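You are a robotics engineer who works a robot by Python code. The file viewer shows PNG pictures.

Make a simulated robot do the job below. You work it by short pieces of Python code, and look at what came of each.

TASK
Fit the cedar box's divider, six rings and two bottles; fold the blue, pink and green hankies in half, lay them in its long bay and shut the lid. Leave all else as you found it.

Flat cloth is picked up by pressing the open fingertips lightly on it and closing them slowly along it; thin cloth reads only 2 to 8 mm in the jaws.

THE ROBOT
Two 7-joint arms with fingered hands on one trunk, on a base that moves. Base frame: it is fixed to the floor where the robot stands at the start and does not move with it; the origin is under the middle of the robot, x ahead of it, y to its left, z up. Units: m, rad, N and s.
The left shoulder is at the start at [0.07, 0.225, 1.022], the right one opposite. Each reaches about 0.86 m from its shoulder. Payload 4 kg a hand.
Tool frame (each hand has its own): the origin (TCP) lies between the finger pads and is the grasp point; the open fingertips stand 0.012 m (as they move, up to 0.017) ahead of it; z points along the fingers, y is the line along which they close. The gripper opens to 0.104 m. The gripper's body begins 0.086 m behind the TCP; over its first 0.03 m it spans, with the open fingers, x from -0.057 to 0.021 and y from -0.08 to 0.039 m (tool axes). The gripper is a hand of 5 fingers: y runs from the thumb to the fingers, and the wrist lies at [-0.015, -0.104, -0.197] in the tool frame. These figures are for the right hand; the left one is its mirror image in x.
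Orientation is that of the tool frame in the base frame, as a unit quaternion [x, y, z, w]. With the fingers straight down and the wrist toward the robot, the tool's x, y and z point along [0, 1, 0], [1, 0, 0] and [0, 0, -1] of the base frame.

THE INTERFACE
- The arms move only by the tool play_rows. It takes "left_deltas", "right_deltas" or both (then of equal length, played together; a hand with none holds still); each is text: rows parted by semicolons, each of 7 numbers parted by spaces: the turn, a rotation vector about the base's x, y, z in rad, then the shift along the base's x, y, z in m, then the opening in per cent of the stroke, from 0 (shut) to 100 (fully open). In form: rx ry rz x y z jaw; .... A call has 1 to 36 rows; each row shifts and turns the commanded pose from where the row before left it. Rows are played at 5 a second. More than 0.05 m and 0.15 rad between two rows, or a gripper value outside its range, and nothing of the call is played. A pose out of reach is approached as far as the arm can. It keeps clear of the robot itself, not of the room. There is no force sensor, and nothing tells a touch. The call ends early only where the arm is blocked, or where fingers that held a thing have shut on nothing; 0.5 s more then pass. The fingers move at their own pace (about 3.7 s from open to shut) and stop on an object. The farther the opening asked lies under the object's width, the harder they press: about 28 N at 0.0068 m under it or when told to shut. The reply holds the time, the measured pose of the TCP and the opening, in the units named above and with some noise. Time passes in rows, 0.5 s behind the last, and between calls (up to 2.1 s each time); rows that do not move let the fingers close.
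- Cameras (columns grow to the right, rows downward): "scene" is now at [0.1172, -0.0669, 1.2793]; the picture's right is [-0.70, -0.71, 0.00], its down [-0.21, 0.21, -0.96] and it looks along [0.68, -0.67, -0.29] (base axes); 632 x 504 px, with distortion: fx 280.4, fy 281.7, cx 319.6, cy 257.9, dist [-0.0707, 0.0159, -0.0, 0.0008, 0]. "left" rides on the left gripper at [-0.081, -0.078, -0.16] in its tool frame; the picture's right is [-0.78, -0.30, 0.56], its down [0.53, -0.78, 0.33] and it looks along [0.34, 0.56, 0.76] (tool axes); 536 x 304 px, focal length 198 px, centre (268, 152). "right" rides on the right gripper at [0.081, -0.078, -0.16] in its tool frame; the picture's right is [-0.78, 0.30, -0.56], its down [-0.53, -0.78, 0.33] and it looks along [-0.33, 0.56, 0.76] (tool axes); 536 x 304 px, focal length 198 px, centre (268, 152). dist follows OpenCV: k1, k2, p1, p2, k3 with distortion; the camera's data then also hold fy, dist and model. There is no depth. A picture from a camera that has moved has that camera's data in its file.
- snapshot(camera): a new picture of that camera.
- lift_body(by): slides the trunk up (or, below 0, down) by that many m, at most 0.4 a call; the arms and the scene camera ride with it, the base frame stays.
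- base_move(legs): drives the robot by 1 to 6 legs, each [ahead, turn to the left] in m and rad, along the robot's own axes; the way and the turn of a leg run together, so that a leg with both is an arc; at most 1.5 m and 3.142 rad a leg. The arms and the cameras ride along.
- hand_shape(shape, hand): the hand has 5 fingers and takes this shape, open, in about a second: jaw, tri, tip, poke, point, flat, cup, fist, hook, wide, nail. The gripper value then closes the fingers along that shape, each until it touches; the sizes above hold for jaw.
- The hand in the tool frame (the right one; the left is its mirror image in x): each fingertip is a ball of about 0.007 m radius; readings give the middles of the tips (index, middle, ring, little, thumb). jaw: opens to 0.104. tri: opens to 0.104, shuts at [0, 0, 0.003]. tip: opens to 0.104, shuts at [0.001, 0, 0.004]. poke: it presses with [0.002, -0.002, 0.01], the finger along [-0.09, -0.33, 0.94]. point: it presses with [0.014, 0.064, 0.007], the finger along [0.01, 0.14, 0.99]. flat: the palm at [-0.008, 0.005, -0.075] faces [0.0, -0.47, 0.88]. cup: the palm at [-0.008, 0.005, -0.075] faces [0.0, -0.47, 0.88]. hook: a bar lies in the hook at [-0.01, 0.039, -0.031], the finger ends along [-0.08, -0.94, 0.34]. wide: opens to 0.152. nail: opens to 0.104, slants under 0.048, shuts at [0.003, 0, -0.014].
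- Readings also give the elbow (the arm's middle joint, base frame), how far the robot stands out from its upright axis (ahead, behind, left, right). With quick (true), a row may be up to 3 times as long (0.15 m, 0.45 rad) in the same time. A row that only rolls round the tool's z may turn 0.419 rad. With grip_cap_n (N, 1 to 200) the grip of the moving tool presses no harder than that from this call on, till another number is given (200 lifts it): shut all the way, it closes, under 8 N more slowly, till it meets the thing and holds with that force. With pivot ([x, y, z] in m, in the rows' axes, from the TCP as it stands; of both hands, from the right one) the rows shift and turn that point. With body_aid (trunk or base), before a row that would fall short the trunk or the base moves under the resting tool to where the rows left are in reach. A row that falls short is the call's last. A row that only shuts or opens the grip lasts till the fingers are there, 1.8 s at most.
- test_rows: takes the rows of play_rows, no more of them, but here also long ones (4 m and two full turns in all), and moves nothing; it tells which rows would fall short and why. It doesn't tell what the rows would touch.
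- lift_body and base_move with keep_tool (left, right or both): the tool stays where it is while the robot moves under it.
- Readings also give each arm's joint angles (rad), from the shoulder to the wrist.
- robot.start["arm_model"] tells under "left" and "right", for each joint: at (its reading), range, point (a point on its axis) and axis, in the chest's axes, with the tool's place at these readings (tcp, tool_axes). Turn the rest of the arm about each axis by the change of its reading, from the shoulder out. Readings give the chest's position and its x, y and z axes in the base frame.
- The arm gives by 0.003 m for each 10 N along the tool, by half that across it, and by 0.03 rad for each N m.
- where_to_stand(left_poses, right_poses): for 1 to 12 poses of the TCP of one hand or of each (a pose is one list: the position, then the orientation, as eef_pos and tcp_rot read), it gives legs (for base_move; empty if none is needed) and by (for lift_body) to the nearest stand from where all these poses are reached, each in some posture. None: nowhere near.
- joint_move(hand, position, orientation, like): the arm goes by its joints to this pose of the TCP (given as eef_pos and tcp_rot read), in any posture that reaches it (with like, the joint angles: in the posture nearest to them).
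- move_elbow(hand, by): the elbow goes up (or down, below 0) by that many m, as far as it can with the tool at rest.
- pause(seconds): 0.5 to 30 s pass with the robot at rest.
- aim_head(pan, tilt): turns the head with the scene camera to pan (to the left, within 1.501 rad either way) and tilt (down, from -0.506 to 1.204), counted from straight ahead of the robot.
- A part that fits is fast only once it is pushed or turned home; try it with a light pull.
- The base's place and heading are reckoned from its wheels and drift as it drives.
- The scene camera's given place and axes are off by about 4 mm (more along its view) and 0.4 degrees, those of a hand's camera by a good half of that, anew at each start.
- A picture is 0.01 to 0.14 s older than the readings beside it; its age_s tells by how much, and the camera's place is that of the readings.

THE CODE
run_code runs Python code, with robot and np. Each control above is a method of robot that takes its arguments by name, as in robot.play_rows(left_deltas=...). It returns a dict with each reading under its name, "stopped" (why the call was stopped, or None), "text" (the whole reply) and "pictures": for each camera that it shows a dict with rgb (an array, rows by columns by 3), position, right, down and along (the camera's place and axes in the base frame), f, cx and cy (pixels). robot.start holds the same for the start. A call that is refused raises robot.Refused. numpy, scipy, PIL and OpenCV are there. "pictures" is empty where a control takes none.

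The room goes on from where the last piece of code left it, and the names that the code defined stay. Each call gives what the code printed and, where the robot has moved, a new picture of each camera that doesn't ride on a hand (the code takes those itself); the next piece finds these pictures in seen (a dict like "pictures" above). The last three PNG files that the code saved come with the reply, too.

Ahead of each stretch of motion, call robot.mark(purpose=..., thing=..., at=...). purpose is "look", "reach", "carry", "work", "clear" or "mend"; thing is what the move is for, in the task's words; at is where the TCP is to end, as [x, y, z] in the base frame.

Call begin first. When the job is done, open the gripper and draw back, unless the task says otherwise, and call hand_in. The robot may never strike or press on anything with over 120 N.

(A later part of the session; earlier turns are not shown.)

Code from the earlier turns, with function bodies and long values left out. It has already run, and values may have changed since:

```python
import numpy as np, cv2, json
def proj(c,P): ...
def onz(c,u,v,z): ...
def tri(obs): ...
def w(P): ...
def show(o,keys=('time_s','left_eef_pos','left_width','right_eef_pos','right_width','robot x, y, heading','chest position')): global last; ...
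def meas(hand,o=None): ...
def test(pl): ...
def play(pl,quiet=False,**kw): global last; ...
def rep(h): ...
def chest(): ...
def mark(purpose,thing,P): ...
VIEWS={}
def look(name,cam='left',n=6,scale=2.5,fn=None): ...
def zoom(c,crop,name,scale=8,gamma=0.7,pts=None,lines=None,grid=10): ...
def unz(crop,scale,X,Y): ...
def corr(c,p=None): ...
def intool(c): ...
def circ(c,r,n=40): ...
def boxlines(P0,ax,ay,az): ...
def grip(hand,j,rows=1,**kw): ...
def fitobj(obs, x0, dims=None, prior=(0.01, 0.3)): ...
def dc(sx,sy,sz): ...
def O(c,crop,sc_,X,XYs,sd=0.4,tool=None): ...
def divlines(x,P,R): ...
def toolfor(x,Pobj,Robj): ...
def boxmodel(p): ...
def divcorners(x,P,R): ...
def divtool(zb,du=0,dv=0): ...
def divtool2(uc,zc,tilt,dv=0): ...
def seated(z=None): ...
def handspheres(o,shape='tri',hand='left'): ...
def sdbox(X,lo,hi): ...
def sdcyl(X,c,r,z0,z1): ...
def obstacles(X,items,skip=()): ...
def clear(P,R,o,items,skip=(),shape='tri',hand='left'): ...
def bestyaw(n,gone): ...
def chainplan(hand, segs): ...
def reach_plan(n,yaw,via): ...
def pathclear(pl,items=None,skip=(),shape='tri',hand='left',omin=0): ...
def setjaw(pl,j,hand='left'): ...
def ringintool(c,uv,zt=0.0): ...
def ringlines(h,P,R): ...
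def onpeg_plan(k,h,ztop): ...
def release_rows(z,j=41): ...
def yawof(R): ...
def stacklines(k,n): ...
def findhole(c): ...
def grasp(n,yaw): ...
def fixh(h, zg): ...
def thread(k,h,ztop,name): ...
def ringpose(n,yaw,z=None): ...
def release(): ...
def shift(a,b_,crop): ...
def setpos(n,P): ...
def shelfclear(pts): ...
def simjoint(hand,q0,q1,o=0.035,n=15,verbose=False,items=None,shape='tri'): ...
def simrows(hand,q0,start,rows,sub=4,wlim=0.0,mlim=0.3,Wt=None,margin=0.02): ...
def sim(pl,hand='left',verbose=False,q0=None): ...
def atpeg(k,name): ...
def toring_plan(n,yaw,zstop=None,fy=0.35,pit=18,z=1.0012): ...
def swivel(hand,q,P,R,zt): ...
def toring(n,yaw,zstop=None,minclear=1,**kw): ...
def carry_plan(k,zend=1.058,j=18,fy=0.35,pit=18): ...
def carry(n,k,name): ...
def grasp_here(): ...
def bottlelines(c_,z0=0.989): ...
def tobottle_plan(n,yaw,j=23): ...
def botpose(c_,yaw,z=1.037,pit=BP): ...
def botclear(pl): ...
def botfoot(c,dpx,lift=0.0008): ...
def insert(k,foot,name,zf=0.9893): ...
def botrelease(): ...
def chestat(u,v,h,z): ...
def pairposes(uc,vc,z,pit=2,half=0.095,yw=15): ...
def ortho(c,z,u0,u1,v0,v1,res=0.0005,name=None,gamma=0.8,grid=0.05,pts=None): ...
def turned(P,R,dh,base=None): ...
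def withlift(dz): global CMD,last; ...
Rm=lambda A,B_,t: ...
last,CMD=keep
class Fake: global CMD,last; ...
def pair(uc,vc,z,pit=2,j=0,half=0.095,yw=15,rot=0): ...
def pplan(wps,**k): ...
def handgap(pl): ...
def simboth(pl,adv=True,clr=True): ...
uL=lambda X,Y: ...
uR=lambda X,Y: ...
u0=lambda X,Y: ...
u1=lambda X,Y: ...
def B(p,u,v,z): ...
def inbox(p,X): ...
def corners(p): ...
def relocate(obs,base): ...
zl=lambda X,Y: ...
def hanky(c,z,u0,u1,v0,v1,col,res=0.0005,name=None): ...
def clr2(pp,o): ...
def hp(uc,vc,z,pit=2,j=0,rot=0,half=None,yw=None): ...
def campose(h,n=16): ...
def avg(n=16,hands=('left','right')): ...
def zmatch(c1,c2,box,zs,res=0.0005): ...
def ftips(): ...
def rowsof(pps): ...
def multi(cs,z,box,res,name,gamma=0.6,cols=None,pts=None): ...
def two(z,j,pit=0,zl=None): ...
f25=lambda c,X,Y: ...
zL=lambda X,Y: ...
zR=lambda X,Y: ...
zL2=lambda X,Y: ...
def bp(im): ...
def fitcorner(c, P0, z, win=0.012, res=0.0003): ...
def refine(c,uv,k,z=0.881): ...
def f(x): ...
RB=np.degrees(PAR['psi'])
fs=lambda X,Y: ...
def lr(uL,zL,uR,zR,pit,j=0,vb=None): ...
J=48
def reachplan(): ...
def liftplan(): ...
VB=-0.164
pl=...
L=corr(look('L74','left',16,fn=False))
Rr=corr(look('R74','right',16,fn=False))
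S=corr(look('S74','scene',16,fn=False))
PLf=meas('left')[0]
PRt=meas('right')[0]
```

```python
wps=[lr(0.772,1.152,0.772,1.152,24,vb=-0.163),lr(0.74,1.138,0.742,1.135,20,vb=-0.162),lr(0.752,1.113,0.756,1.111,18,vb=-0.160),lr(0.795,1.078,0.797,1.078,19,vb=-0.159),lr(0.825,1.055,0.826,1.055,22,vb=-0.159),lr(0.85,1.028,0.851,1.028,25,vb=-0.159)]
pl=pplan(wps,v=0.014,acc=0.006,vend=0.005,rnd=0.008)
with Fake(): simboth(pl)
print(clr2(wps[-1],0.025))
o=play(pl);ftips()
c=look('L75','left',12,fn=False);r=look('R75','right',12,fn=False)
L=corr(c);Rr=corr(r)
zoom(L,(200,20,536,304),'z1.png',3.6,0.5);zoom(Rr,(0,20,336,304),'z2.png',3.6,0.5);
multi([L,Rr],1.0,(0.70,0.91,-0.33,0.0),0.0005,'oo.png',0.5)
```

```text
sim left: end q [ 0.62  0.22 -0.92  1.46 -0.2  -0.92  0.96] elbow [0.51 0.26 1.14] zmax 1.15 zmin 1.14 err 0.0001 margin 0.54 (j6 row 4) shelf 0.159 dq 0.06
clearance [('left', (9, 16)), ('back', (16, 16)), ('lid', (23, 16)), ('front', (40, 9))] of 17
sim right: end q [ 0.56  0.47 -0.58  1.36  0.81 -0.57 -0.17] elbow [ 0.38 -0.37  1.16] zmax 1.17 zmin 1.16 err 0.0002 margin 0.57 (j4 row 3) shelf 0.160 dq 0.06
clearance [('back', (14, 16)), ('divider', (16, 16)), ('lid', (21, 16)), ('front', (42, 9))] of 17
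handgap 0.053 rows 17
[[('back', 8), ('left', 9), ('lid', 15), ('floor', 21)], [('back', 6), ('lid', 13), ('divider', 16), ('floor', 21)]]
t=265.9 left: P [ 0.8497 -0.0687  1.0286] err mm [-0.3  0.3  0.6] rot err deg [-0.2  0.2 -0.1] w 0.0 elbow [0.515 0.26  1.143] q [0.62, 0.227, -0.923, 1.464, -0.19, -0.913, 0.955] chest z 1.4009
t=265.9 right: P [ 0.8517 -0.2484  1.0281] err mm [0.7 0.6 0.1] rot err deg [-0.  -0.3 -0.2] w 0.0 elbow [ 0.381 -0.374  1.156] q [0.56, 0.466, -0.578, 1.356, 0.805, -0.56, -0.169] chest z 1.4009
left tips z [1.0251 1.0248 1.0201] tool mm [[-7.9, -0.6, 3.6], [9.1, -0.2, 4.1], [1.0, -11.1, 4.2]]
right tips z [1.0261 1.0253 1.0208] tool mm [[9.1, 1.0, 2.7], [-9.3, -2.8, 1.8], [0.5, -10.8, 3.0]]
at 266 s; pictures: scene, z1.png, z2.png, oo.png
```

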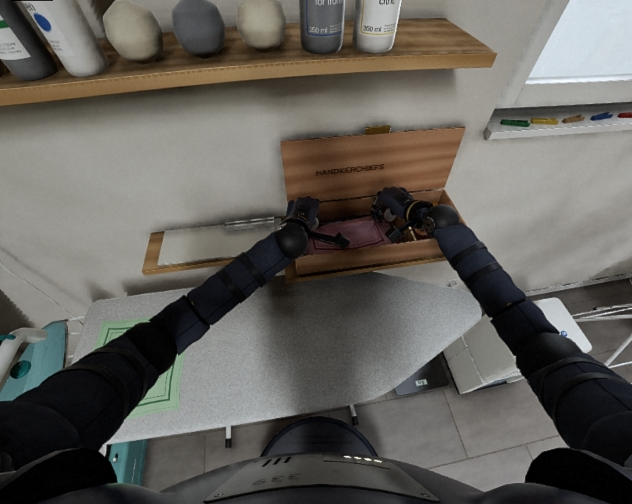

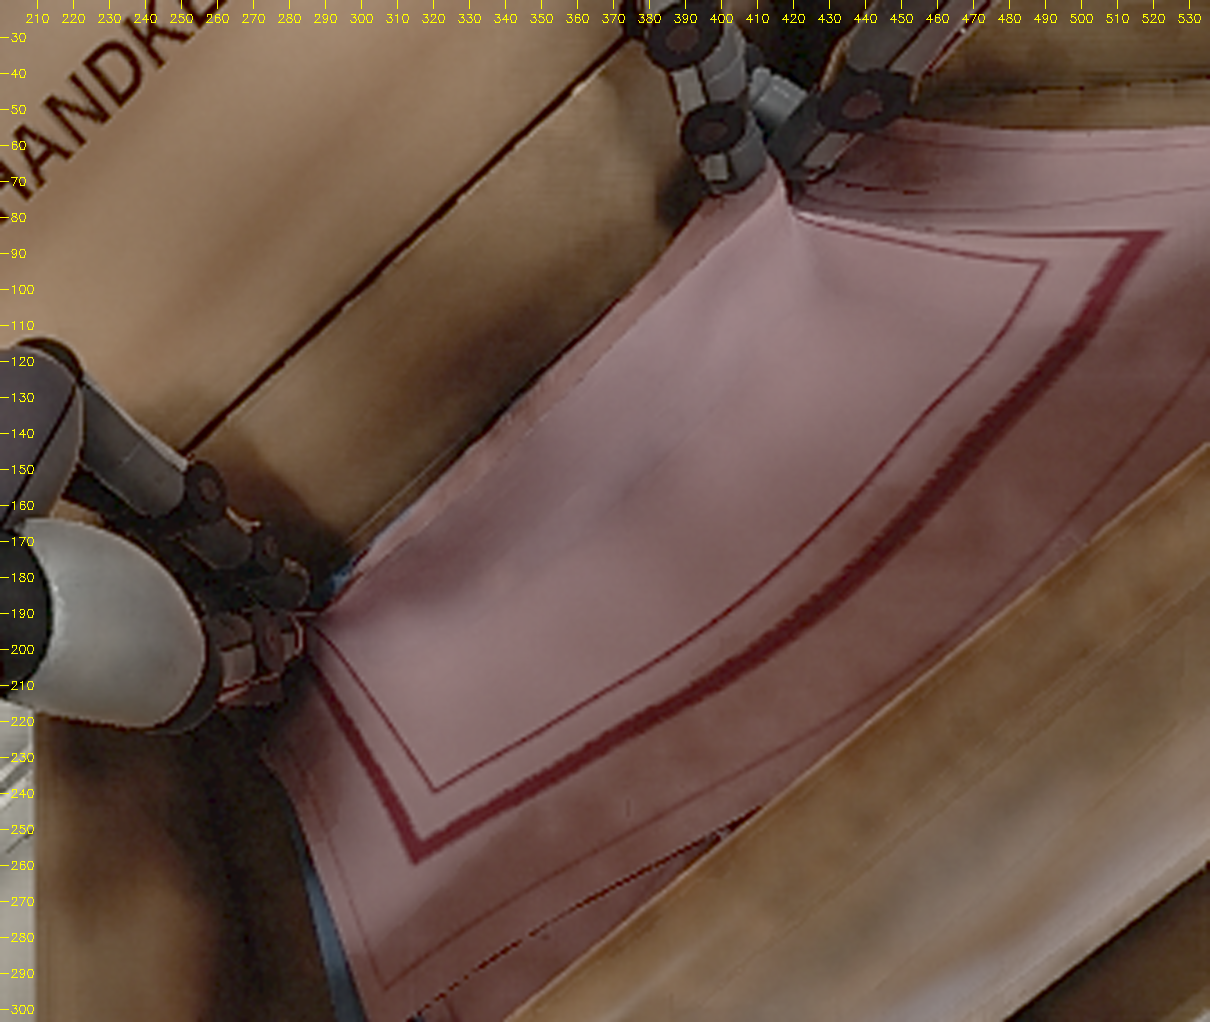

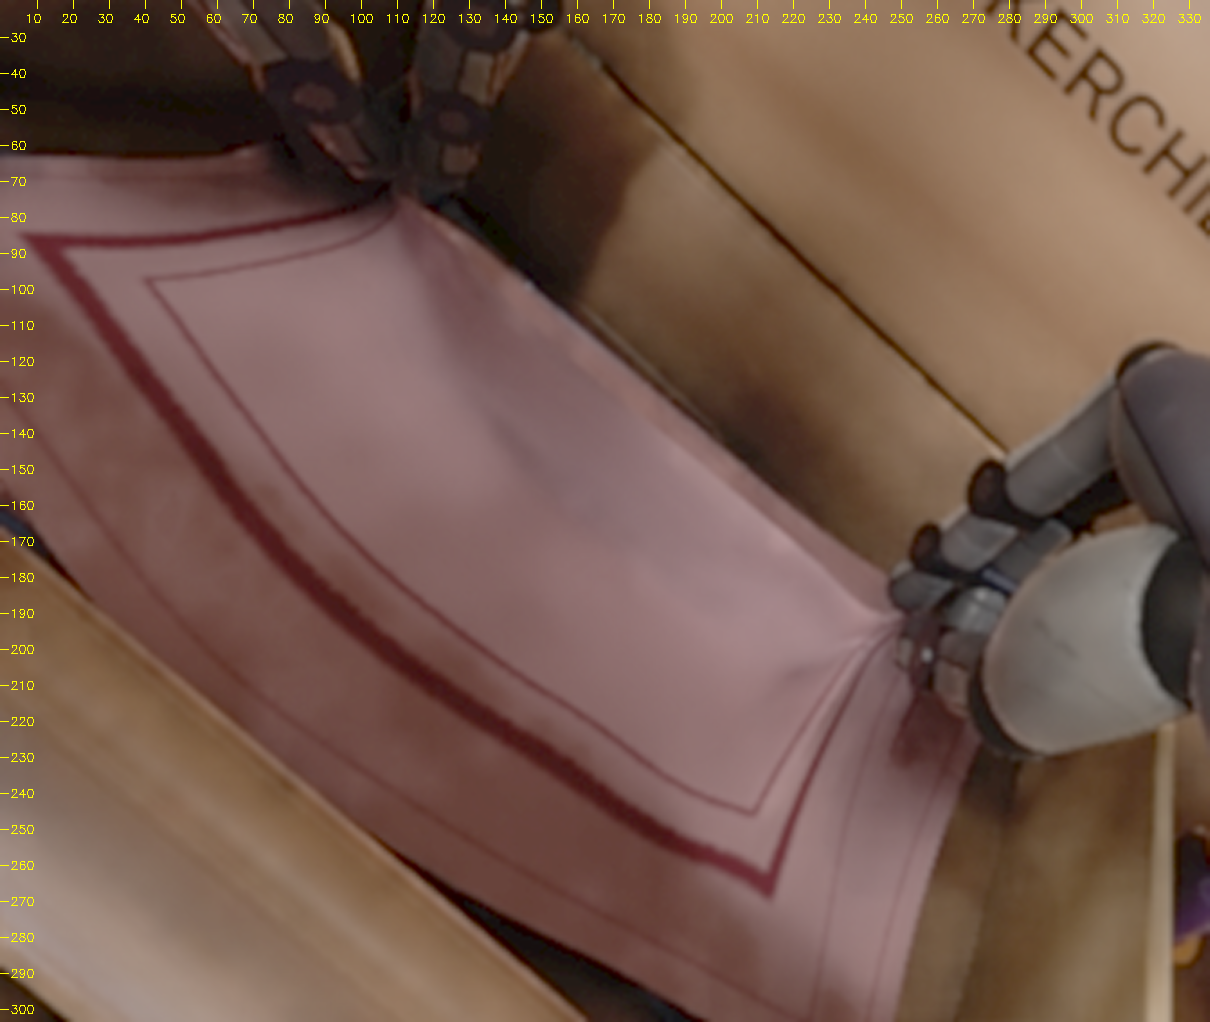

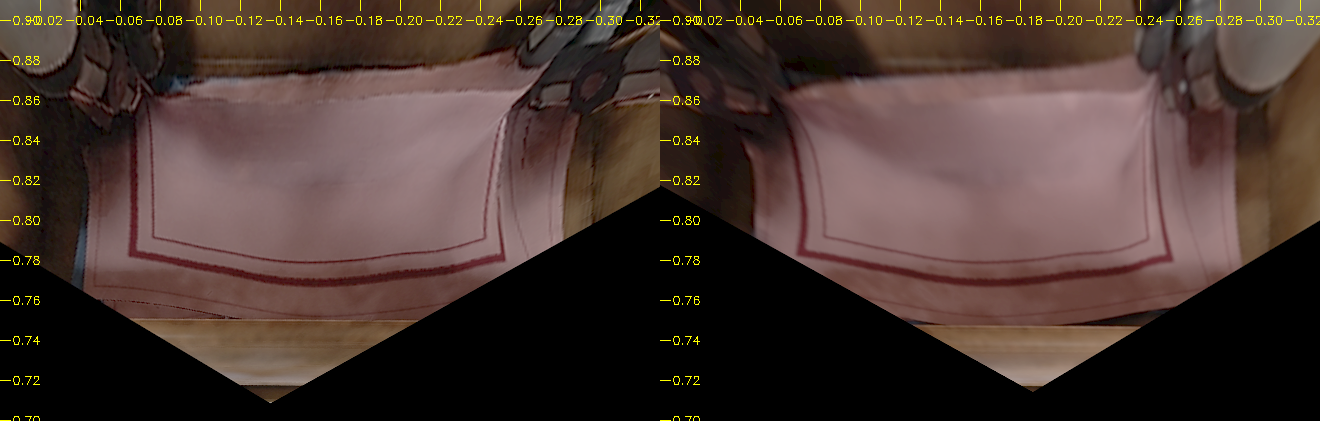

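```python
VB=-0.159
seq=[lr(0.85,1.028,0.851,1.028,25,22)]*3+[lr(0.85,1.03,0.851,1.03,25,22)]
pl1=rowsof(seq)
with Fake(cmd={h:pl1[h][-1] for h in pl1}):
    pl2=pplan([lr(0.852,1.05,0.852,1.05,25,24),lr(0.835,1.088,0.835,1.088,20,36),lr(0.795,1.115,0.795,1.115,14,48)],v=0.025,acc=0.006,rnd=0.015)
pl={h:pl1[h]+pl2[h] for h in pl1}
with Fake(): simboth(pl)
mark('clear','pink hanky',pl['left'][-1][0])
o=play(pl,grip_cap_n=200);ftips()
c=look('L76','left',12,fn=False);r=look('R76','right',12,fn=False);s=look('S76','scene',16,fn=False)
L=corr(c);Rr=corr(r)
zoom(L,(200,20,536,304),'z1.png',3.6,0.5);zoom(Rr,(0,20,336,304),'z2.png',3.6,0.5);
multi([L,Rr],1.0,(0.70,0.91,-0.33,0.0),0.0005,'oo.png',0.5)
```

```text
sim left: end q [ 0.73  0.23 -0.89  1.75  0.09 -1.38  0.8 ] elbow [0.54 0.26 1.17] zmax 1.17 zmin 1.14 err 0.0002 margin 0.62 (j6 row 11) shelf 0.131 dq 0.10
clearance [('back', (8, 4)), ('left', (9, 0)), ('lid', (15, 4)), ('front', (43, 0))] of 12
sim right: end q [ 0.63  0.58 -0.54  1.7   0.75 -1.05  0.08] elbow [ 0.38 -0.41  1.18] zmax 1.18 zmin 1.16 err 0.0002 margin 0.81 (j4 row 11) shelf 0.131 dq 0.11
clearance [('back', (6, 4)), ('lid', (14, 3)), ('divider', (16, 0)), ('front', (44, 0))] of 12
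handgap 0.047 rows 12
t=269.4 left: P [ 0.795  -0.0685  1.1152] err mm [-0.   0.5  0.2] rot err deg [-0.3 -0.1 -0.1] w 0.0488 elbow [0.541 0.257 1.166] q [0.726, 0.23, -0.885, 1.751, 0.091, -1.381, 0.805] chest z 1.4004
t=269.4 right: P [ 0.7951 -0.2478  1.1152] err mm [0.1 1.2 0.2] rot err deg [ 0.3 -0.5 -0.1] w 0.0494 elbow [ 0.38  -0.408  1.181] q [0.62, 0.579, -0.536, 1.705, 0.745, -1.044, 0.086] chest z 1.4004
left tips z [1.1189 1.1197 1.104 ] tool mm [[-8.0, 32.0, 4.3], [7.5, 31.9, 3.4], [0.1, -33.2, 3.2]]
right tips z [1.1193 1.1195 1.1038] tool mm [[9.2, 31.7, 4.0], [-9.0, 32.2, 3.9], [0.1, -32.3, 3.4]]
at 269 s; pictures: scene, z1.png, z2.png, oo.png
```

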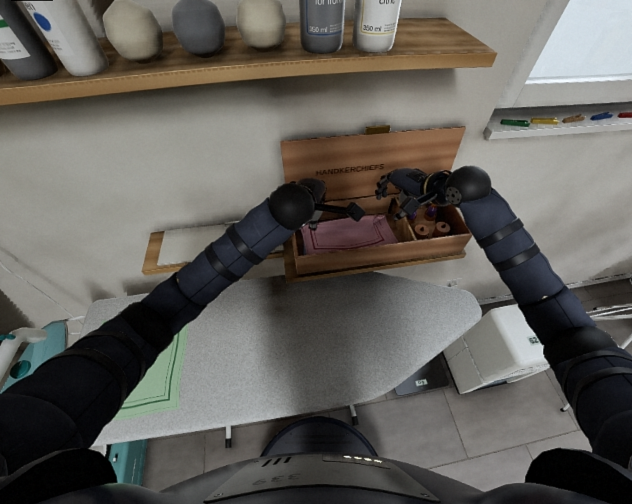

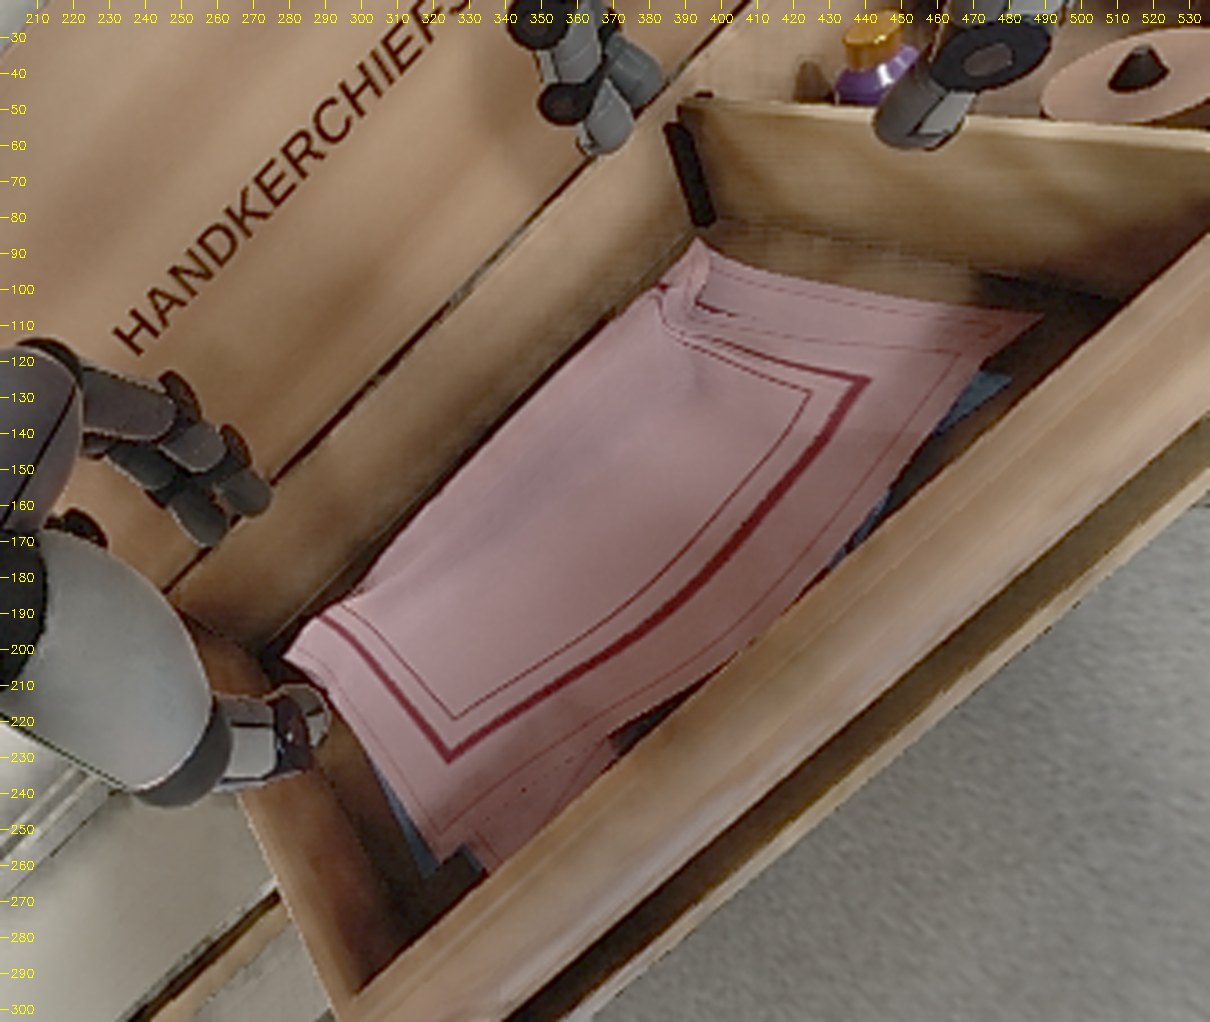

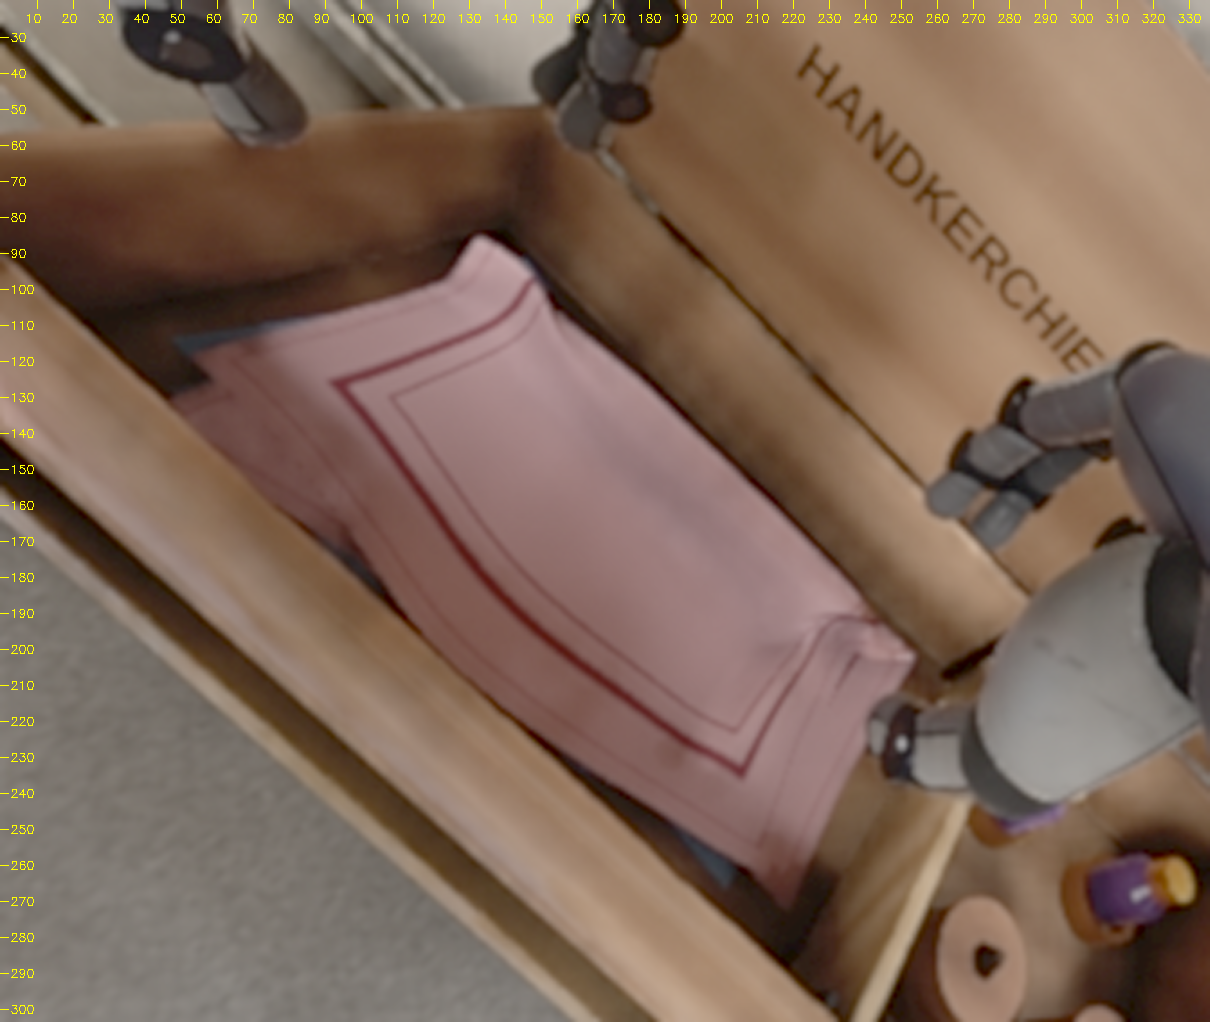

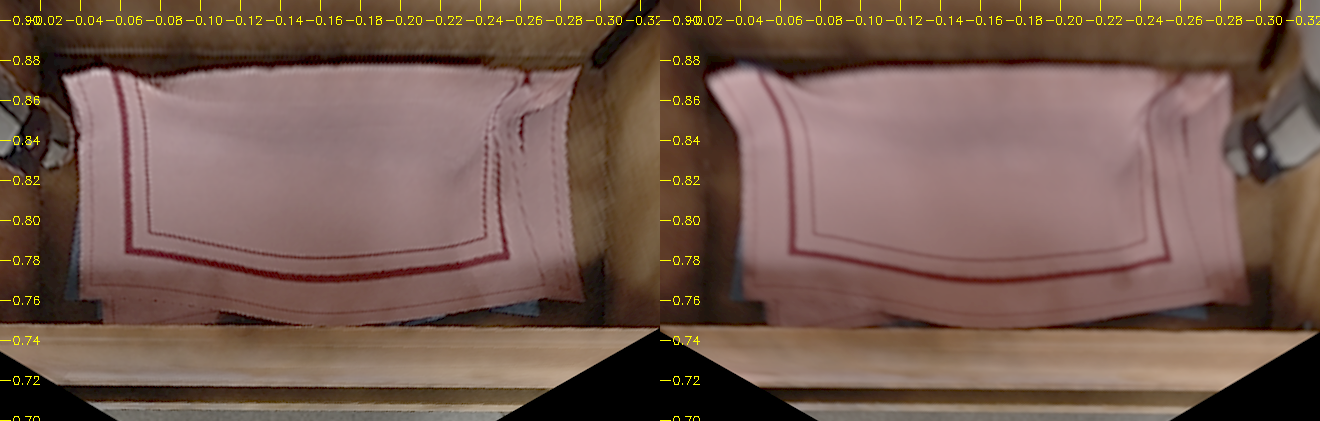

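```python
multi([corr(VIEWS['S55']),corr(VIEWS['S76']),corr(VIEWS['L73'])],0.881,(0.43,0.76,0.27,0.62),0.0007,'oo.png')
c0,Cm0=chest();h0=np.degrees(np.arctan2(Cm0[1,0],Cm0[0,0]));base0=w([last['robot x, y, heading'][0],last['robot x, y, heading'][1],0]);print(h0,base0,c0)
GG=(0.596,0.435)
def turnpp(pp,dh): return {h:(*turned(pp[h][0],pp[h][1],dh),pp[h][2]) for h in pp}
for H in (15,22,29,36):
    print('=== heading',H);dh=h0-H
    with Fake():
        T=lambda *a,**k:turnpp(hp(*a,**k),dh)
        pl=pplan([T(*GG,1.10,10,48,-2)]);simboth(pl,clr=False);print(np.round(pl['left'][-1][0],3),np.round(pl['right'][-1][0],3))
        simboth(pplan([T(*GG,0.95,0,48,-2),T(*GG,0.89,0,48,-2)]),clr=False)
        simboth(pplan([T(*GG,0.98,2,0,-2),T(*GG,1.10,16,0,2),T(*GG,1.19,28,0,8)]),clr=False)
        simboth(pplan([hp(0.77,-0.16,1.195,30,0,RB)]),clr=False)
```

```text
-9.736124935049052 [0.1993 0.0287 0.    ] [0.2023 0.0258 1.4004]
=== heading 15
sim left: end q [ 0.33  1.36 -0.55  1.78  1.69 -0.64 -0.5 ] elbow [0.4  0.54 1.33] zmax 1.33 zmin 1.17 err 0.0002 margin 0.51 (j4 row 6) shelf 0.121 dq 0.22
sim right: end q [ 0.58 -0.38 -1.12  1.48 -0.38 -1.7   1.05] elbow [ 0.43 -0.1   1.15] zmax 1.18 zmin 1.13 err 0.0001 margin 0.02 (j2 row 12) shelf 0.134 dq 0.14
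handgap 0.038 rows 13
[0.77  0.312 1.1  ] [0.689 0.151 1.1  ]
sim left: end q [ 0.35  0.95 -0.73  1.32  1.48 -0.62 -0.71] elbow [0.44 0.48 1.22] zmax 1.32 zmin 1.22 err 0.0001 margin 0.75 (j4 row 0) shelf 0.129 dq 0.09
sim right: end q [ 0.49 -0.38 -1.15  0.92 -0.31 -1.21  1.26] elbow [ 0.4  -0.09  1.14] zmax 1.15 zmin 1.14 err 0.0001 margin 0.02 (j2 row 7) shelf 0.217 dq 0.11
handgap 0.023 rows 8
sim left: end q [ 0.6   1.73 -0.98  2.03  2.54 -0.09 -1.05] elbow [0.35 0.56 1.43] zmax 1.43 zmin 1.22 err 0.0002 margin 0.32 (j5 row 9) shelf 0.141 dq 0.38
sim right: end q [ 0.69 -0.27 -1.2   1.72 -0.43 -1.63  0.98] elbow [ 0.45 -0.14  1.16] zmax 1.16 zmin 1.14 err 0.0002 margin 0.03 (j2 row 0) shelf 0.222 dq 0.12
handgap 0.023 rows 10
sim left: end q [-1.13  2.55  0.65  2.14  2.84  0.9  -0.68] elbow [0.6  0.36 1.5 ] zmax 1.57 zmin 1.44 err 0.1099 margin 0.02 (j5 row 5) shelf 0.112 dq 0.39
sim right: end q [ 0.67  0.89 -0.7   1.97  0.7  -0.73  0.44] elbow [ 0.34 -0.48  1.24] zmax 1.24 zmin 1.15 err 0.0002 margin 0.16 (j2 row 0) shelf 0.157 dq 0.13
handgap 0.065 rows 13
=== heading 22
sim left: end q [ 0.55  1.11 -0.63  1.7   1.52 -0.84 -0.47] elbow [0.45 0.51 1.27] zmax 1.27 zmin 1.17 err 0.0002 margin 0.60 (j4 row 5) shelf 0.103 dq 0.19
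sim right: end q [ 0.55 -0.29 -1.04  1.59 -0.43 -1.75  1.04] elbow [ 0.42 -0.13  1.14] zmax 1.18 zmin 1.13 err 0.0002 margin 0.11 (j2 row 11) shelf 0.134 dq 0.15
handgap 0.035 rows 12
[0.8  0.24 1.1 ] [0.7   0.091 1.1  ]
sim left: end q [ 0.5   0.79 -0.79  1.22  1.4  -0.72 -0.74] elbow [0.47 0.43 1.19] zmax 1.27 zmin 1.19 err 0.0001 margin 0.83 (j4 row 0) shelf 0.112 dq 0.09
sim right: end q [ 0.44 -0.28 -1.03  1.07 -0.37 -1.27  1.24] elbow [ 0.39 -0.13  1.12] zmax 1.14 zmin 1.12 err 0.0002 margin 0.11 (j2 row 0) shelf 0.207 dq 0.10
handgap 0.023 rows 8
sim left: end q [ 0.28  1.4  -0.45  1.97  1.6  -0.37 -0.27] elbow [0.4  0.55 1.34] zmax 1.34 zmin 1.20 err 0.0002 margin 0.55 (j4 row 9) shelf 0.105 dq 0.11
sim right: end q [ 0.63 -0.2  -1.11  1.82 -0.5  -1.67  0.93] elbow [ 0.44 -0.16  1.15] zmax 1.15 zmin 1.12 err 0.0002 margin 0.13 (j2 row 0) shelf 0.214 dq 0.11
handgap 0.023 rows 10
sim left: end q [ 0.62  0.19 -0.82  2.   -0.18 -1.39  0.75] elbow [0.52 0.25 1.14] zmax 1.34 zmin 1.14 err 0.0002 margin 0.32 (j4 row 5) shelf 0.107 dq 0.27
sim right: end q [ 0.61  0.85 -0.61  1.97  0.72 -0.77  0.36] elbow [ 0.33 -0.47  1.22] zmax 1.22 zmin 1.14 err 0.0001 margin 0.24 (j2 row 0) shelf 0.157 dq 0.16
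handgap 0.063 rows 11
=== heading 29
sim left: end q [ 0.71  0.9  -0.71  1.61  1.44 -0.95 -0.5 ] elbow [0.5  0.46 1.25] zmax 1.25 zmin 1.17 err 0.0002 margin 0.65 (j6 row 0) shelf 0.096 dq 0.22
sim right: end q [ 0.53 -0.2  -0.98  1.69 -0.44 -1.82  1.05] elbow [ 0.42 -0.16  1.13] zmax 1.18 zmin 1.12 err 0.0002 margin 0.19 (j6 row 9) shelf 0.135 dq 0.18
handgap 0.032 rows 10
[0.822 0.166 1.1  ] [0.704 0.029 1.1  ]
sim left: end q [ 0.62  0.62 -0.85  1.1   1.35 -0.78 -0.8 ] elbow [0.51 0.38 1.18] zmax 1.24 zmin 1.18 err 0.0001 margin 0.93 (j4 row 0) shelf 0.106 dq 0.10
sim right: end q [ 0.4  -0.17 -0.97  1.2  -0.37 -1.34  1.26] elbow [ 0.38 -0.16  1.11] zmax 1.13 zmin 1.11 err 0.0002 margin 0.21 (j6 row 0) shelf 0.201 dq 0.09
handgap 0.023 rows 8
sim left: end q [ 0.52  1.1  -0.52  1.89  1.44 -0.62 -0.27] elbow [0.45 0.51 1.27] zmax 1.27 zmin 1.19 err 0.0002 margin 0.62 (j4 row 9) shelf 0.080 dq 0.11
sim right: end q [ 0.62 -0.1  -1.06  1.91 -0.52 -1.74  0.93] elbow [ 0.44 -0.19  1.14] zmax 1.14 zmin 1.11 err 0.0002 margin 0.24 (j2 row 0) shelf 0.210 dq 0.10
handgap 0.023 rows 10
sim left: end q [ 0.61  0.18 -0.81  2.   -0.18 -1.39  0.74] elbow [0.51 0.25 1.14] zmax 1.27 zmin 1.14 err 0.0001 margin 0.40 (j4 row 5) shelf 0.083 dq 0.25
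sim right: end q [ 0.61  0.85 -0.61  1.97  0.72 -0.77  0.36] elbow [ 0.33 -0.47  1.22] zmax 1.22 zmin 1.14 err 0.0001 margin 0.29 (j6 row 0) shelf 0.157 dq 0.18
handgap 0.061 rows 10
=== heading 36
sim left: end q [ 0.83  0.7  -0.78  1.49  1.39 -1.01 -0.54] elbow [0.54 0.4  1.23] zmax 1.23 zmin 1.17 err 0.0001 margin 0.65 (j6 row 0) shelf 0.095 dq 0.22
sim right: end q [ 0.51 -0.1  -0.91  1.8  -0.46 -1.88  1.06] elbow [ 0.41 -0.19  1.12] zmax 1.18 zmin 1.12 err 0.0002 margin 0.13 (j6 row 9) shelf 0.135 dq 0.18
handgap 0.028 rows 10
[0.834 0.089 1.1  ] [ 0.701 -0.032  1.1  ]
sim left: end q [ 0.73  0.44 -0.9   0.95  1.34 -0.83 -0.88] elbow [0.54 0.32 1.18] zmax 1.23 zmin 1.18 err 0.0002 margin 0.84 (j2 row 7) shelf 0.106 dq 0.10
sim right: end q [ 0.36 -0.06 -0.9   1.33 -0.38 -1.39  1.28] elbow [ 0.36 -0.19  1.1 ] zmax 1.12 zmin 1.10 err 0.0002 margin 0.15 (j6 row 0) shelf 0.200 dq 0.09
handgap 0.023 rows 8
sim left: end q [ 0.67  0.87 -0.6   1.8   1.38 -0.75 -0.32] elbow [0.5  0.45 1.24] zmax 1.24 zmin 1.18 err 0.0002 margin 0.72 (j4 row 9) shelf 0.065 dq 0.12
sim right: end q [ 0.6   0.   -1.    2.01 -0.55 -1.81  0.93] elbow [ 0.43 -0.22  1.13] zmax 1.13 zmin 1.10 err 0.0002 margin 0.19 (j6 row 8) shelf 0.210 dq 0.10
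handgap 0.023 rows 10
sim left: end q [ 0.6   0.18 -0.8   2.   -0.19 -1.39  0.73] elbow [0.51 0.25 1.14] zmax 1.23 zmin 1.14 err 0.0001 margin 0.45 (j4 row 4) shelf 0.069 dq 0.30
sim right: end q [ 0.61  0.85 -0.61  1.97  0.72 -0.77  0.36] elbow [ 0.33 -0.47  1.22] zmax 1.22 zmin 1.13 err 0.0001 margin 0.24 (j6 row 0) shelf 0.157 dq 0.23
handgap 0.058 rows 8
at 269 s; pictures: oo.png
```

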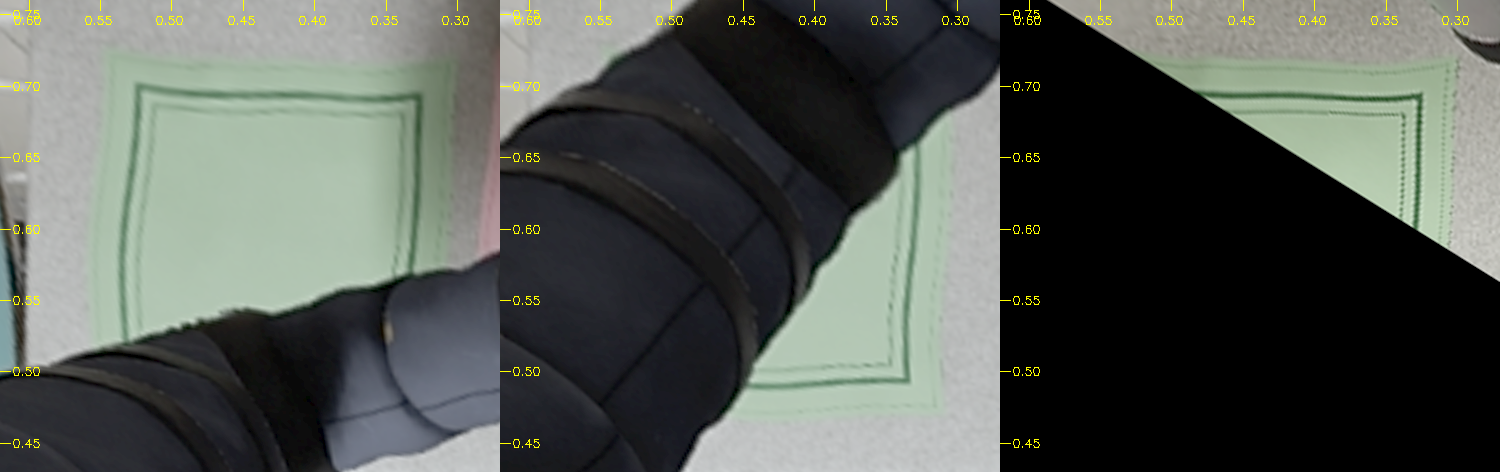

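```python
P=np.array([0.62,0.72,0.95])
for k,c in VIEWS.items():
    if (P-c['position'])@c['along']>0.05:
        p=proj(c,P)[0];H_,W_=c['rgb'].shape[:2]
        if 10<p[0]<W_-10 and 10<p[1]<H_-10 and np.dot((P-c['position'])/np.linalg.norm(P-c['position']),c['along'])>0.5: print(k,np.round(p),np.round(c['position'],2))
S=corr(VIEWS['S76']);zoom(corr(VIEWS['S55']),(0,290,130,450),'z1.png',6,0.7);
for z in (0.88,0.95,1.0,1.05): print(z,onz(corr(VIEWS['S55']),45,333,z),onz(corr(VIEWS['S55']),66,325,z),onz(corr(VIEWS['S55']),8,415,z))
```

```text
L29 [109. 229.] [0.9  0.17 1.16]
L33 [107. 211.] [0.9  0.11 1.16]
L37 [110. 192.] [0.87 0.05 1.16]
L41 [ 93. 223.] [ 0.82 -0.01  1.16]
0.88 [0.7133 0.7028 0.88  ] [0.7289 0.6501 0.88  ] [0.5135 0.7142 0.88  ]
0.95 [0.676  0.6345 0.95  ] [0.69  0.587 0.95 ] [0.4958 0.6448 0.95  ]
1.0 [0.6493 0.5858 1.    ] [0.6622 0.5419 1.    ] [0.4831 0.5952 1.    ]
1.05 [0.6226 0.537  1.05  ] [0.6344 0.4969 1.05  ] [0.4704 0.5457 1.05  ]
at 269 s; pictures: z1.png
```

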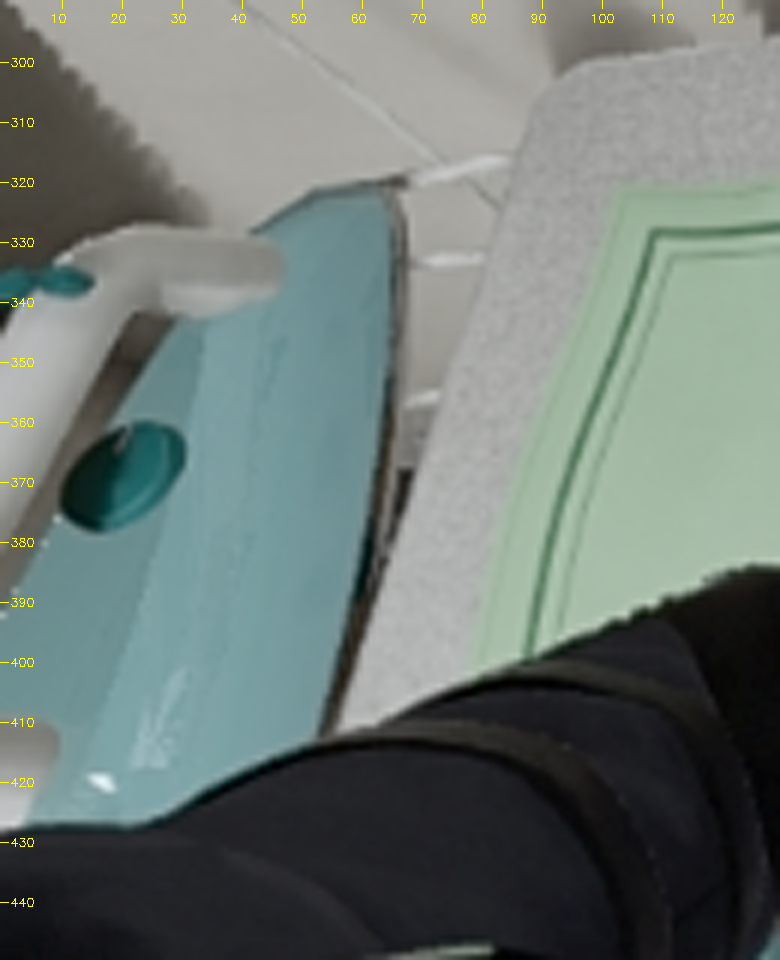

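```python
GG=(0.5965,0.433);H2=28.0;dh=h0-H2
pp=hp(*GG,0.89,0,48,-2);S_=handspheres(0.05,'tri','left');X=S_[:,:3]@pp['left'][1].T+pp['left'][0]
print('max v low',(X[:,1]+S_[:,3])[X[:,2]-S_[:,3]<1.02].max(),'max v',(X[:,1]+S_[:,3]).max())
T=lambda *a,**k:turnpp(hp(*a,**k),dh)
pl=pplan([T(*GG,1.085,6,48,-2)],v=0.04,acc=0.012)
with Fake(): simboth(pl)
test(pl);
```

```text
max v low 0.6009819737763041 max v 0.6206106586493768
sim left: end q [ 0.71  0.89 -0.72  1.59  1.38 -1.   -0.46] elbow [0.5  0.45 1.24] zmax 1.24 zmin 1.17 err 0.0001 margin 0.65 (j6 row 0) shelf 0.102 dq 0.20
clearance [('left', (41, 2)), ('lid', (56, 3)), ('front', (57, 0)), ('wall', (60, 9))] of 10
sim right: end q [ 0.54 -0.2  -0.96  1.65 -0.37 -1.81  1.05] elbow [ 0.42 -0.16  1.13] zmax 1.18 zmin 1.12 err 0.0002 margin 0.20 (j6 row 9) shelf 0.135 dq 0.17
clearance [('left', (28, 8)), ('front', (29, 8)), ('lid', (64, 0)), ('divider', (72, 0))] of 10
handgap 0.029 rows 10
10 rows: every row is in reach
left fingertips at the last pose, as now bent (base frame): [[0.833, -0.12, 1.085], [0.848, -0.116, 1.085], [0.854, -0.068, 1.14], [0.865, -0.064, 1.146], [0.824, -0.055, 1.079]]
right fingertips at the last pose, as now bent (base frame): [[0.711, -0.196, 1.085], [0.7, -0.21, 1.085], [0.655, -0.193, 1.139], [0.647, -0.2, 1.146], [0.656, -0.161, 1.079]]
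at 269 s; pictures: scene
```

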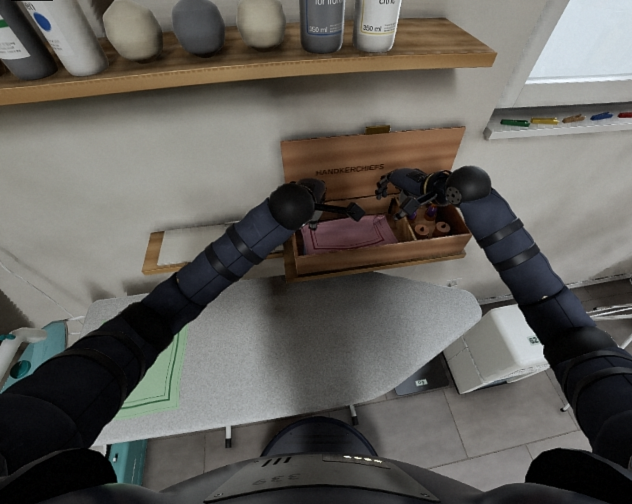

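```python
mark('reach','green hanky',hp(*GG,0.89,0,48,-2)['left'][0])
o=play(pl)
if not o['stopped']:
    o=robot.base_move(legs=[[0,float(np.radians(H2-h0+0.6))]]);show(o)
    for h in CMD: CMD[h][0],CMD[h][1]=meas(h);rep(h)
    c=look('L77','left',8);r=look('R77','right',8);s=look('S77','scene',8,fn=False)
    multi([corr(c),corr(r),corr(s)],0.881,(0.44,0.75,0.28,0.59),0.0006,'oo.png')
```

```text
t=271.9 left: P [0.819  0.175  1.0859] err mm [0.6 0.5 0.9] rot err deg [-0.1 -0.1  0.2] w 0.0488 elbow [0.503 0.455 1.247] q [0.719, 0.892, -0.733, 1.593, 1.386, -0.986, -0.457] chest z 1.4011
t=271.9 right: P [0.7038 0.0375 1.0851] err mm [0.5 1.4 0.1] rot err deg [-0.2 -0.4 -0.1] w 0.0494 elbow [ 0.456 -0.191  1.158] q [0.703, -0.108, -1.133, 1.648, -0.154, -1.857, 1.26] chest z 1.4011
stopped: None {'time_s': 274.7, 'left_eef_pos': [0.7259, 0.3171, 1.0859], 'left_width': 0.0488, 'right_eef_pos': [0.6667, 0.1483, 1.0852], 'right_width': 0.0494, 'robot x, y, heading': [0.1977, -0.0378, 0.18], 'chest position': [0.2006, -0.0376, 1.401]}
t=274.7 left: P [0.5924 0.5259 1.0859] err mm [0. 0. 0.] rot err deg [0. 0. 0.] w 0.0488 elbow [0.172 0.549 1.247] q [0.717, 0.892, -0.731, 1.593, 1.388, -0.986, -0.457] chest z 1.401
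t=274.7 right: P [0.5882 0.3471 1.0852] err mm [0. 0. 0.] rot err deg [0. 0. 0.] w 0.0494 elbow [0.537 0.014 1.158] q [0.703, -0.108, -1.129, 1.648, -0.152, -1.855, 1.257] chest z 1.401
at 275 s; pictures: scene, L77.png, R77.png, oo.png
```

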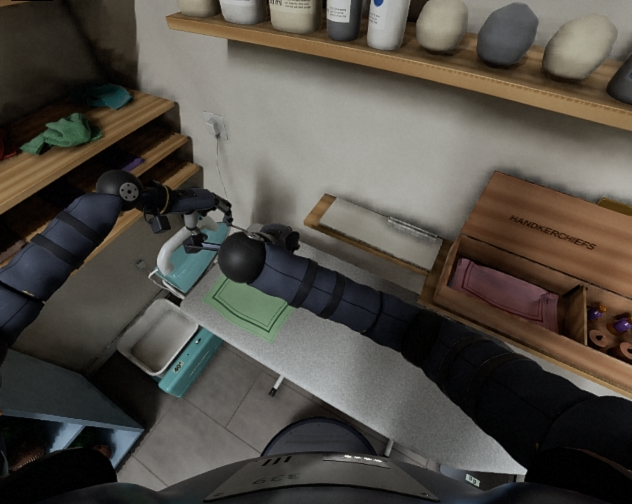

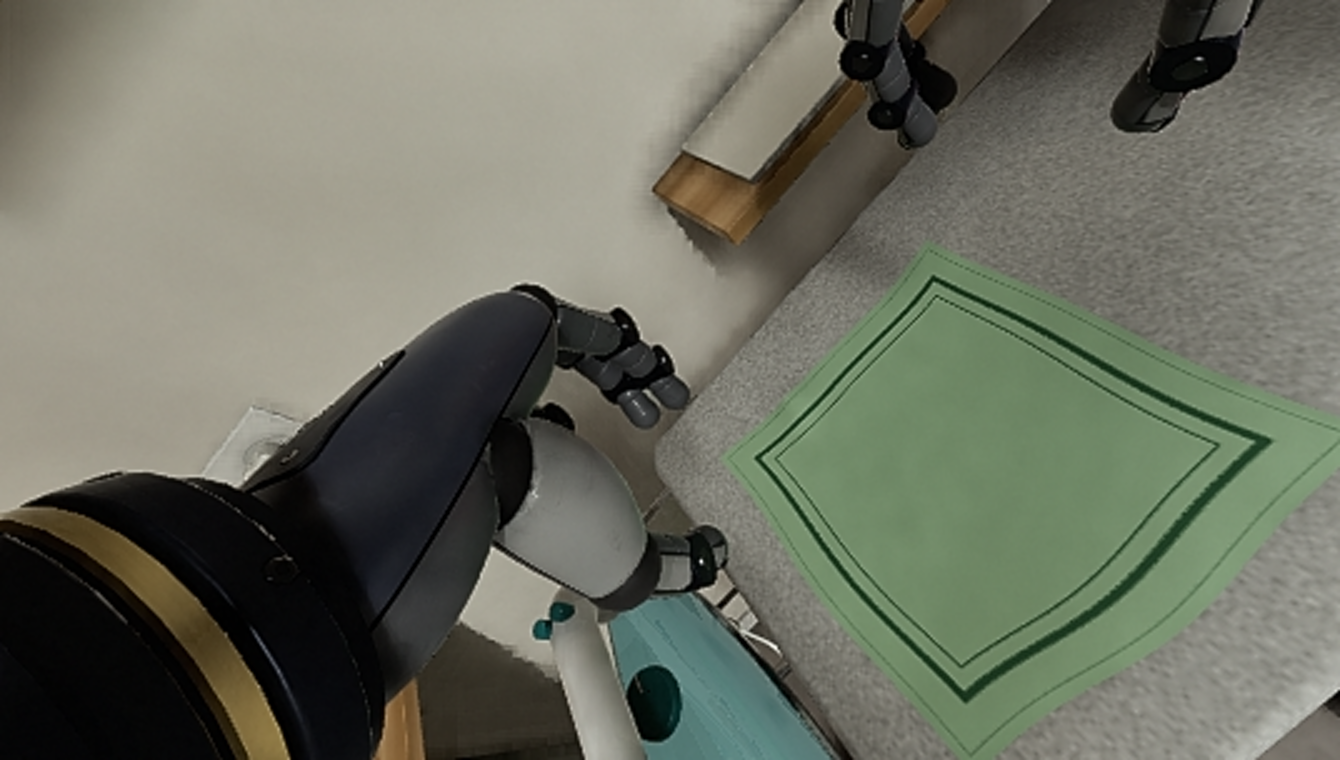

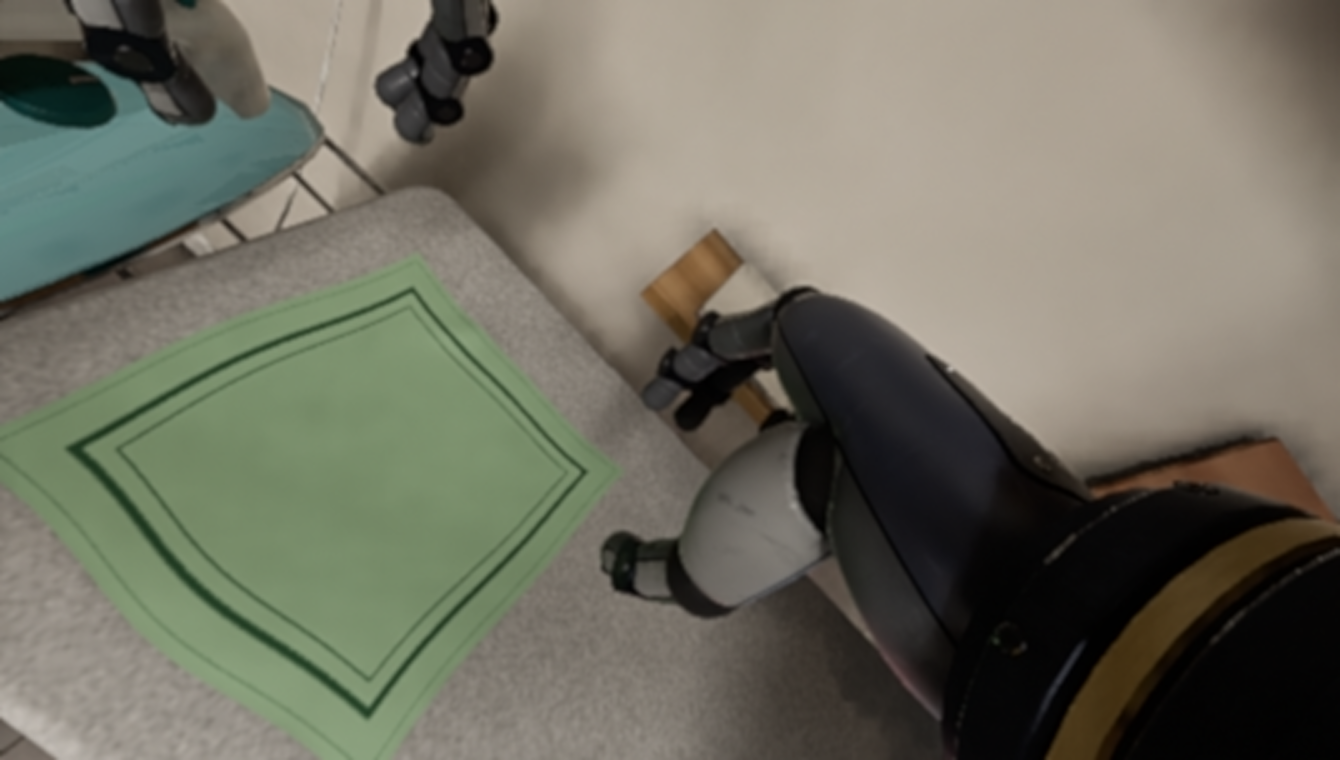

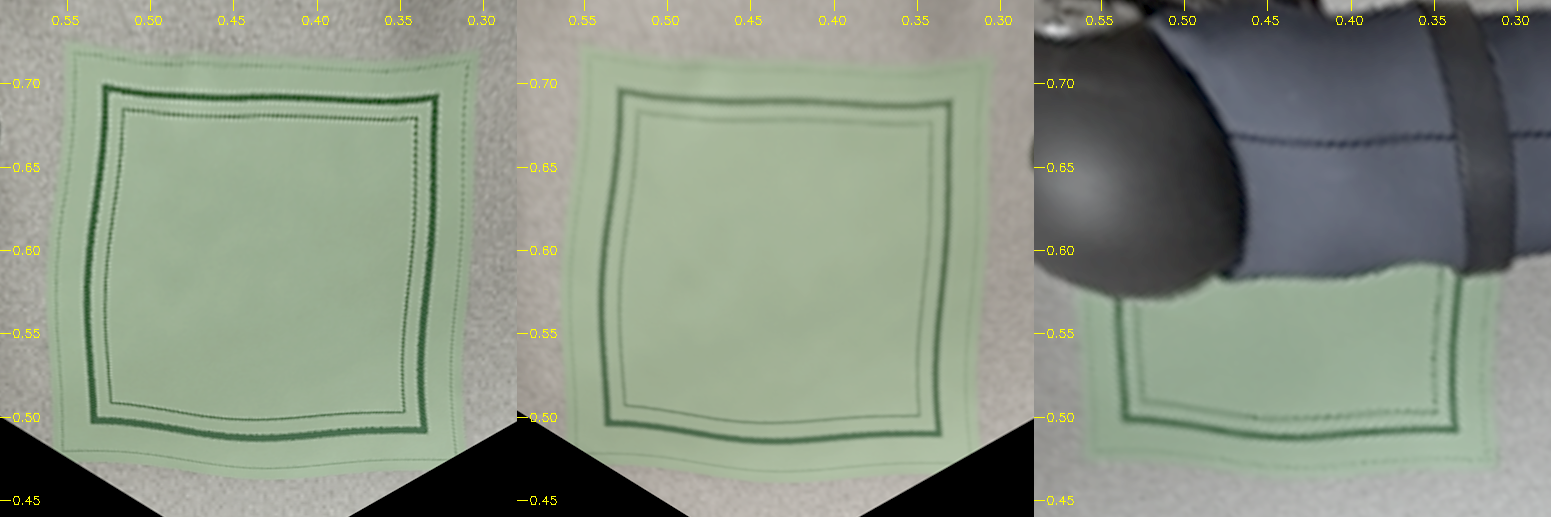

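```python
L=corr(VIEWS['L77']);Rr=corr(VIEWS['R77']);S5=corr(VIEWS['S55'])
print('dial',tri([f25(L,654,703),f25(Rr,55,90)]))
print('button',tri([f25(L,562,611),(S5,*unz((0,290),6,66,280))]))
G=(0.5937,0.435);ROT=-2.2
pl=pplan([hp(*G,0.96,0,J,ROT),hp(*G,0.8897,0,J,ROT)],v=0.04,acc=0.012,vend=0.003,rnd=0.03)
with Fake(): simboth(pl,clr=False)
S_=handspheres(0.05,'tri','left');e=pl['left'][-1];X=S_[:,:3]@e[1].T+e[0]
print(np.round(np.c_[X,S_[:,3]][(X[:,1]+S_[:,3])>0.59],3))
test(pl);
```

```text
dial (array([0.5892, 0.6671, 0.9518]), [0.0004, 0.0004])
button (array([0.6595, 0.6777, 0.9884]), [0.0002, 0.0002])
sim left: end q [ 0.62  0.62 -0.84  1.1   1.36 -0.79 -0.81] elbow [0.22 0.5  1.18] zmax 1.24 zmin 1.18 err 0.0002 margin 0.94 (j4 row 0) shelf 0.281 dq 0.06
sim right: end q [ 0.54 -0.11 -1.19  1.18 -0.18 -1.38  1.43] elbow [ 0.5  -0.01  1.13] zmax 1.15 zmin 1.13 err 0.0002 margin 0.18 (j6 row 0) shelf 0.288 dq 0.06
handgap 0.023 rows 12
[[0.561 0.57  1.02  0.022]
 [0.537 0.563 1.042 0.04 ]
 [0.521 0.569 1.064 0.044]
 [0.505 0.575 1.087 0.048]]
12 rows: every row is in reach
left fingertips at the last pose, as now bent (base frame): [[0.75, 0.288, 0.886], [0.76, 0.301, 0.886], [0.74, 0.338, 0.946], [0.747, 0.348, 0.952], [0.704, 0.335, 0.887]]
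right fingertips at the last pose, as now bent (base frame): [[0.7, 0.153, 0.886], [0.699, 0.135, 0.886], [0.66, 0.121, 0.945], [0.658, 0.11, 0.952], [0.635, 0.147, 0.887]]
at 275 s; pictures: scene
```

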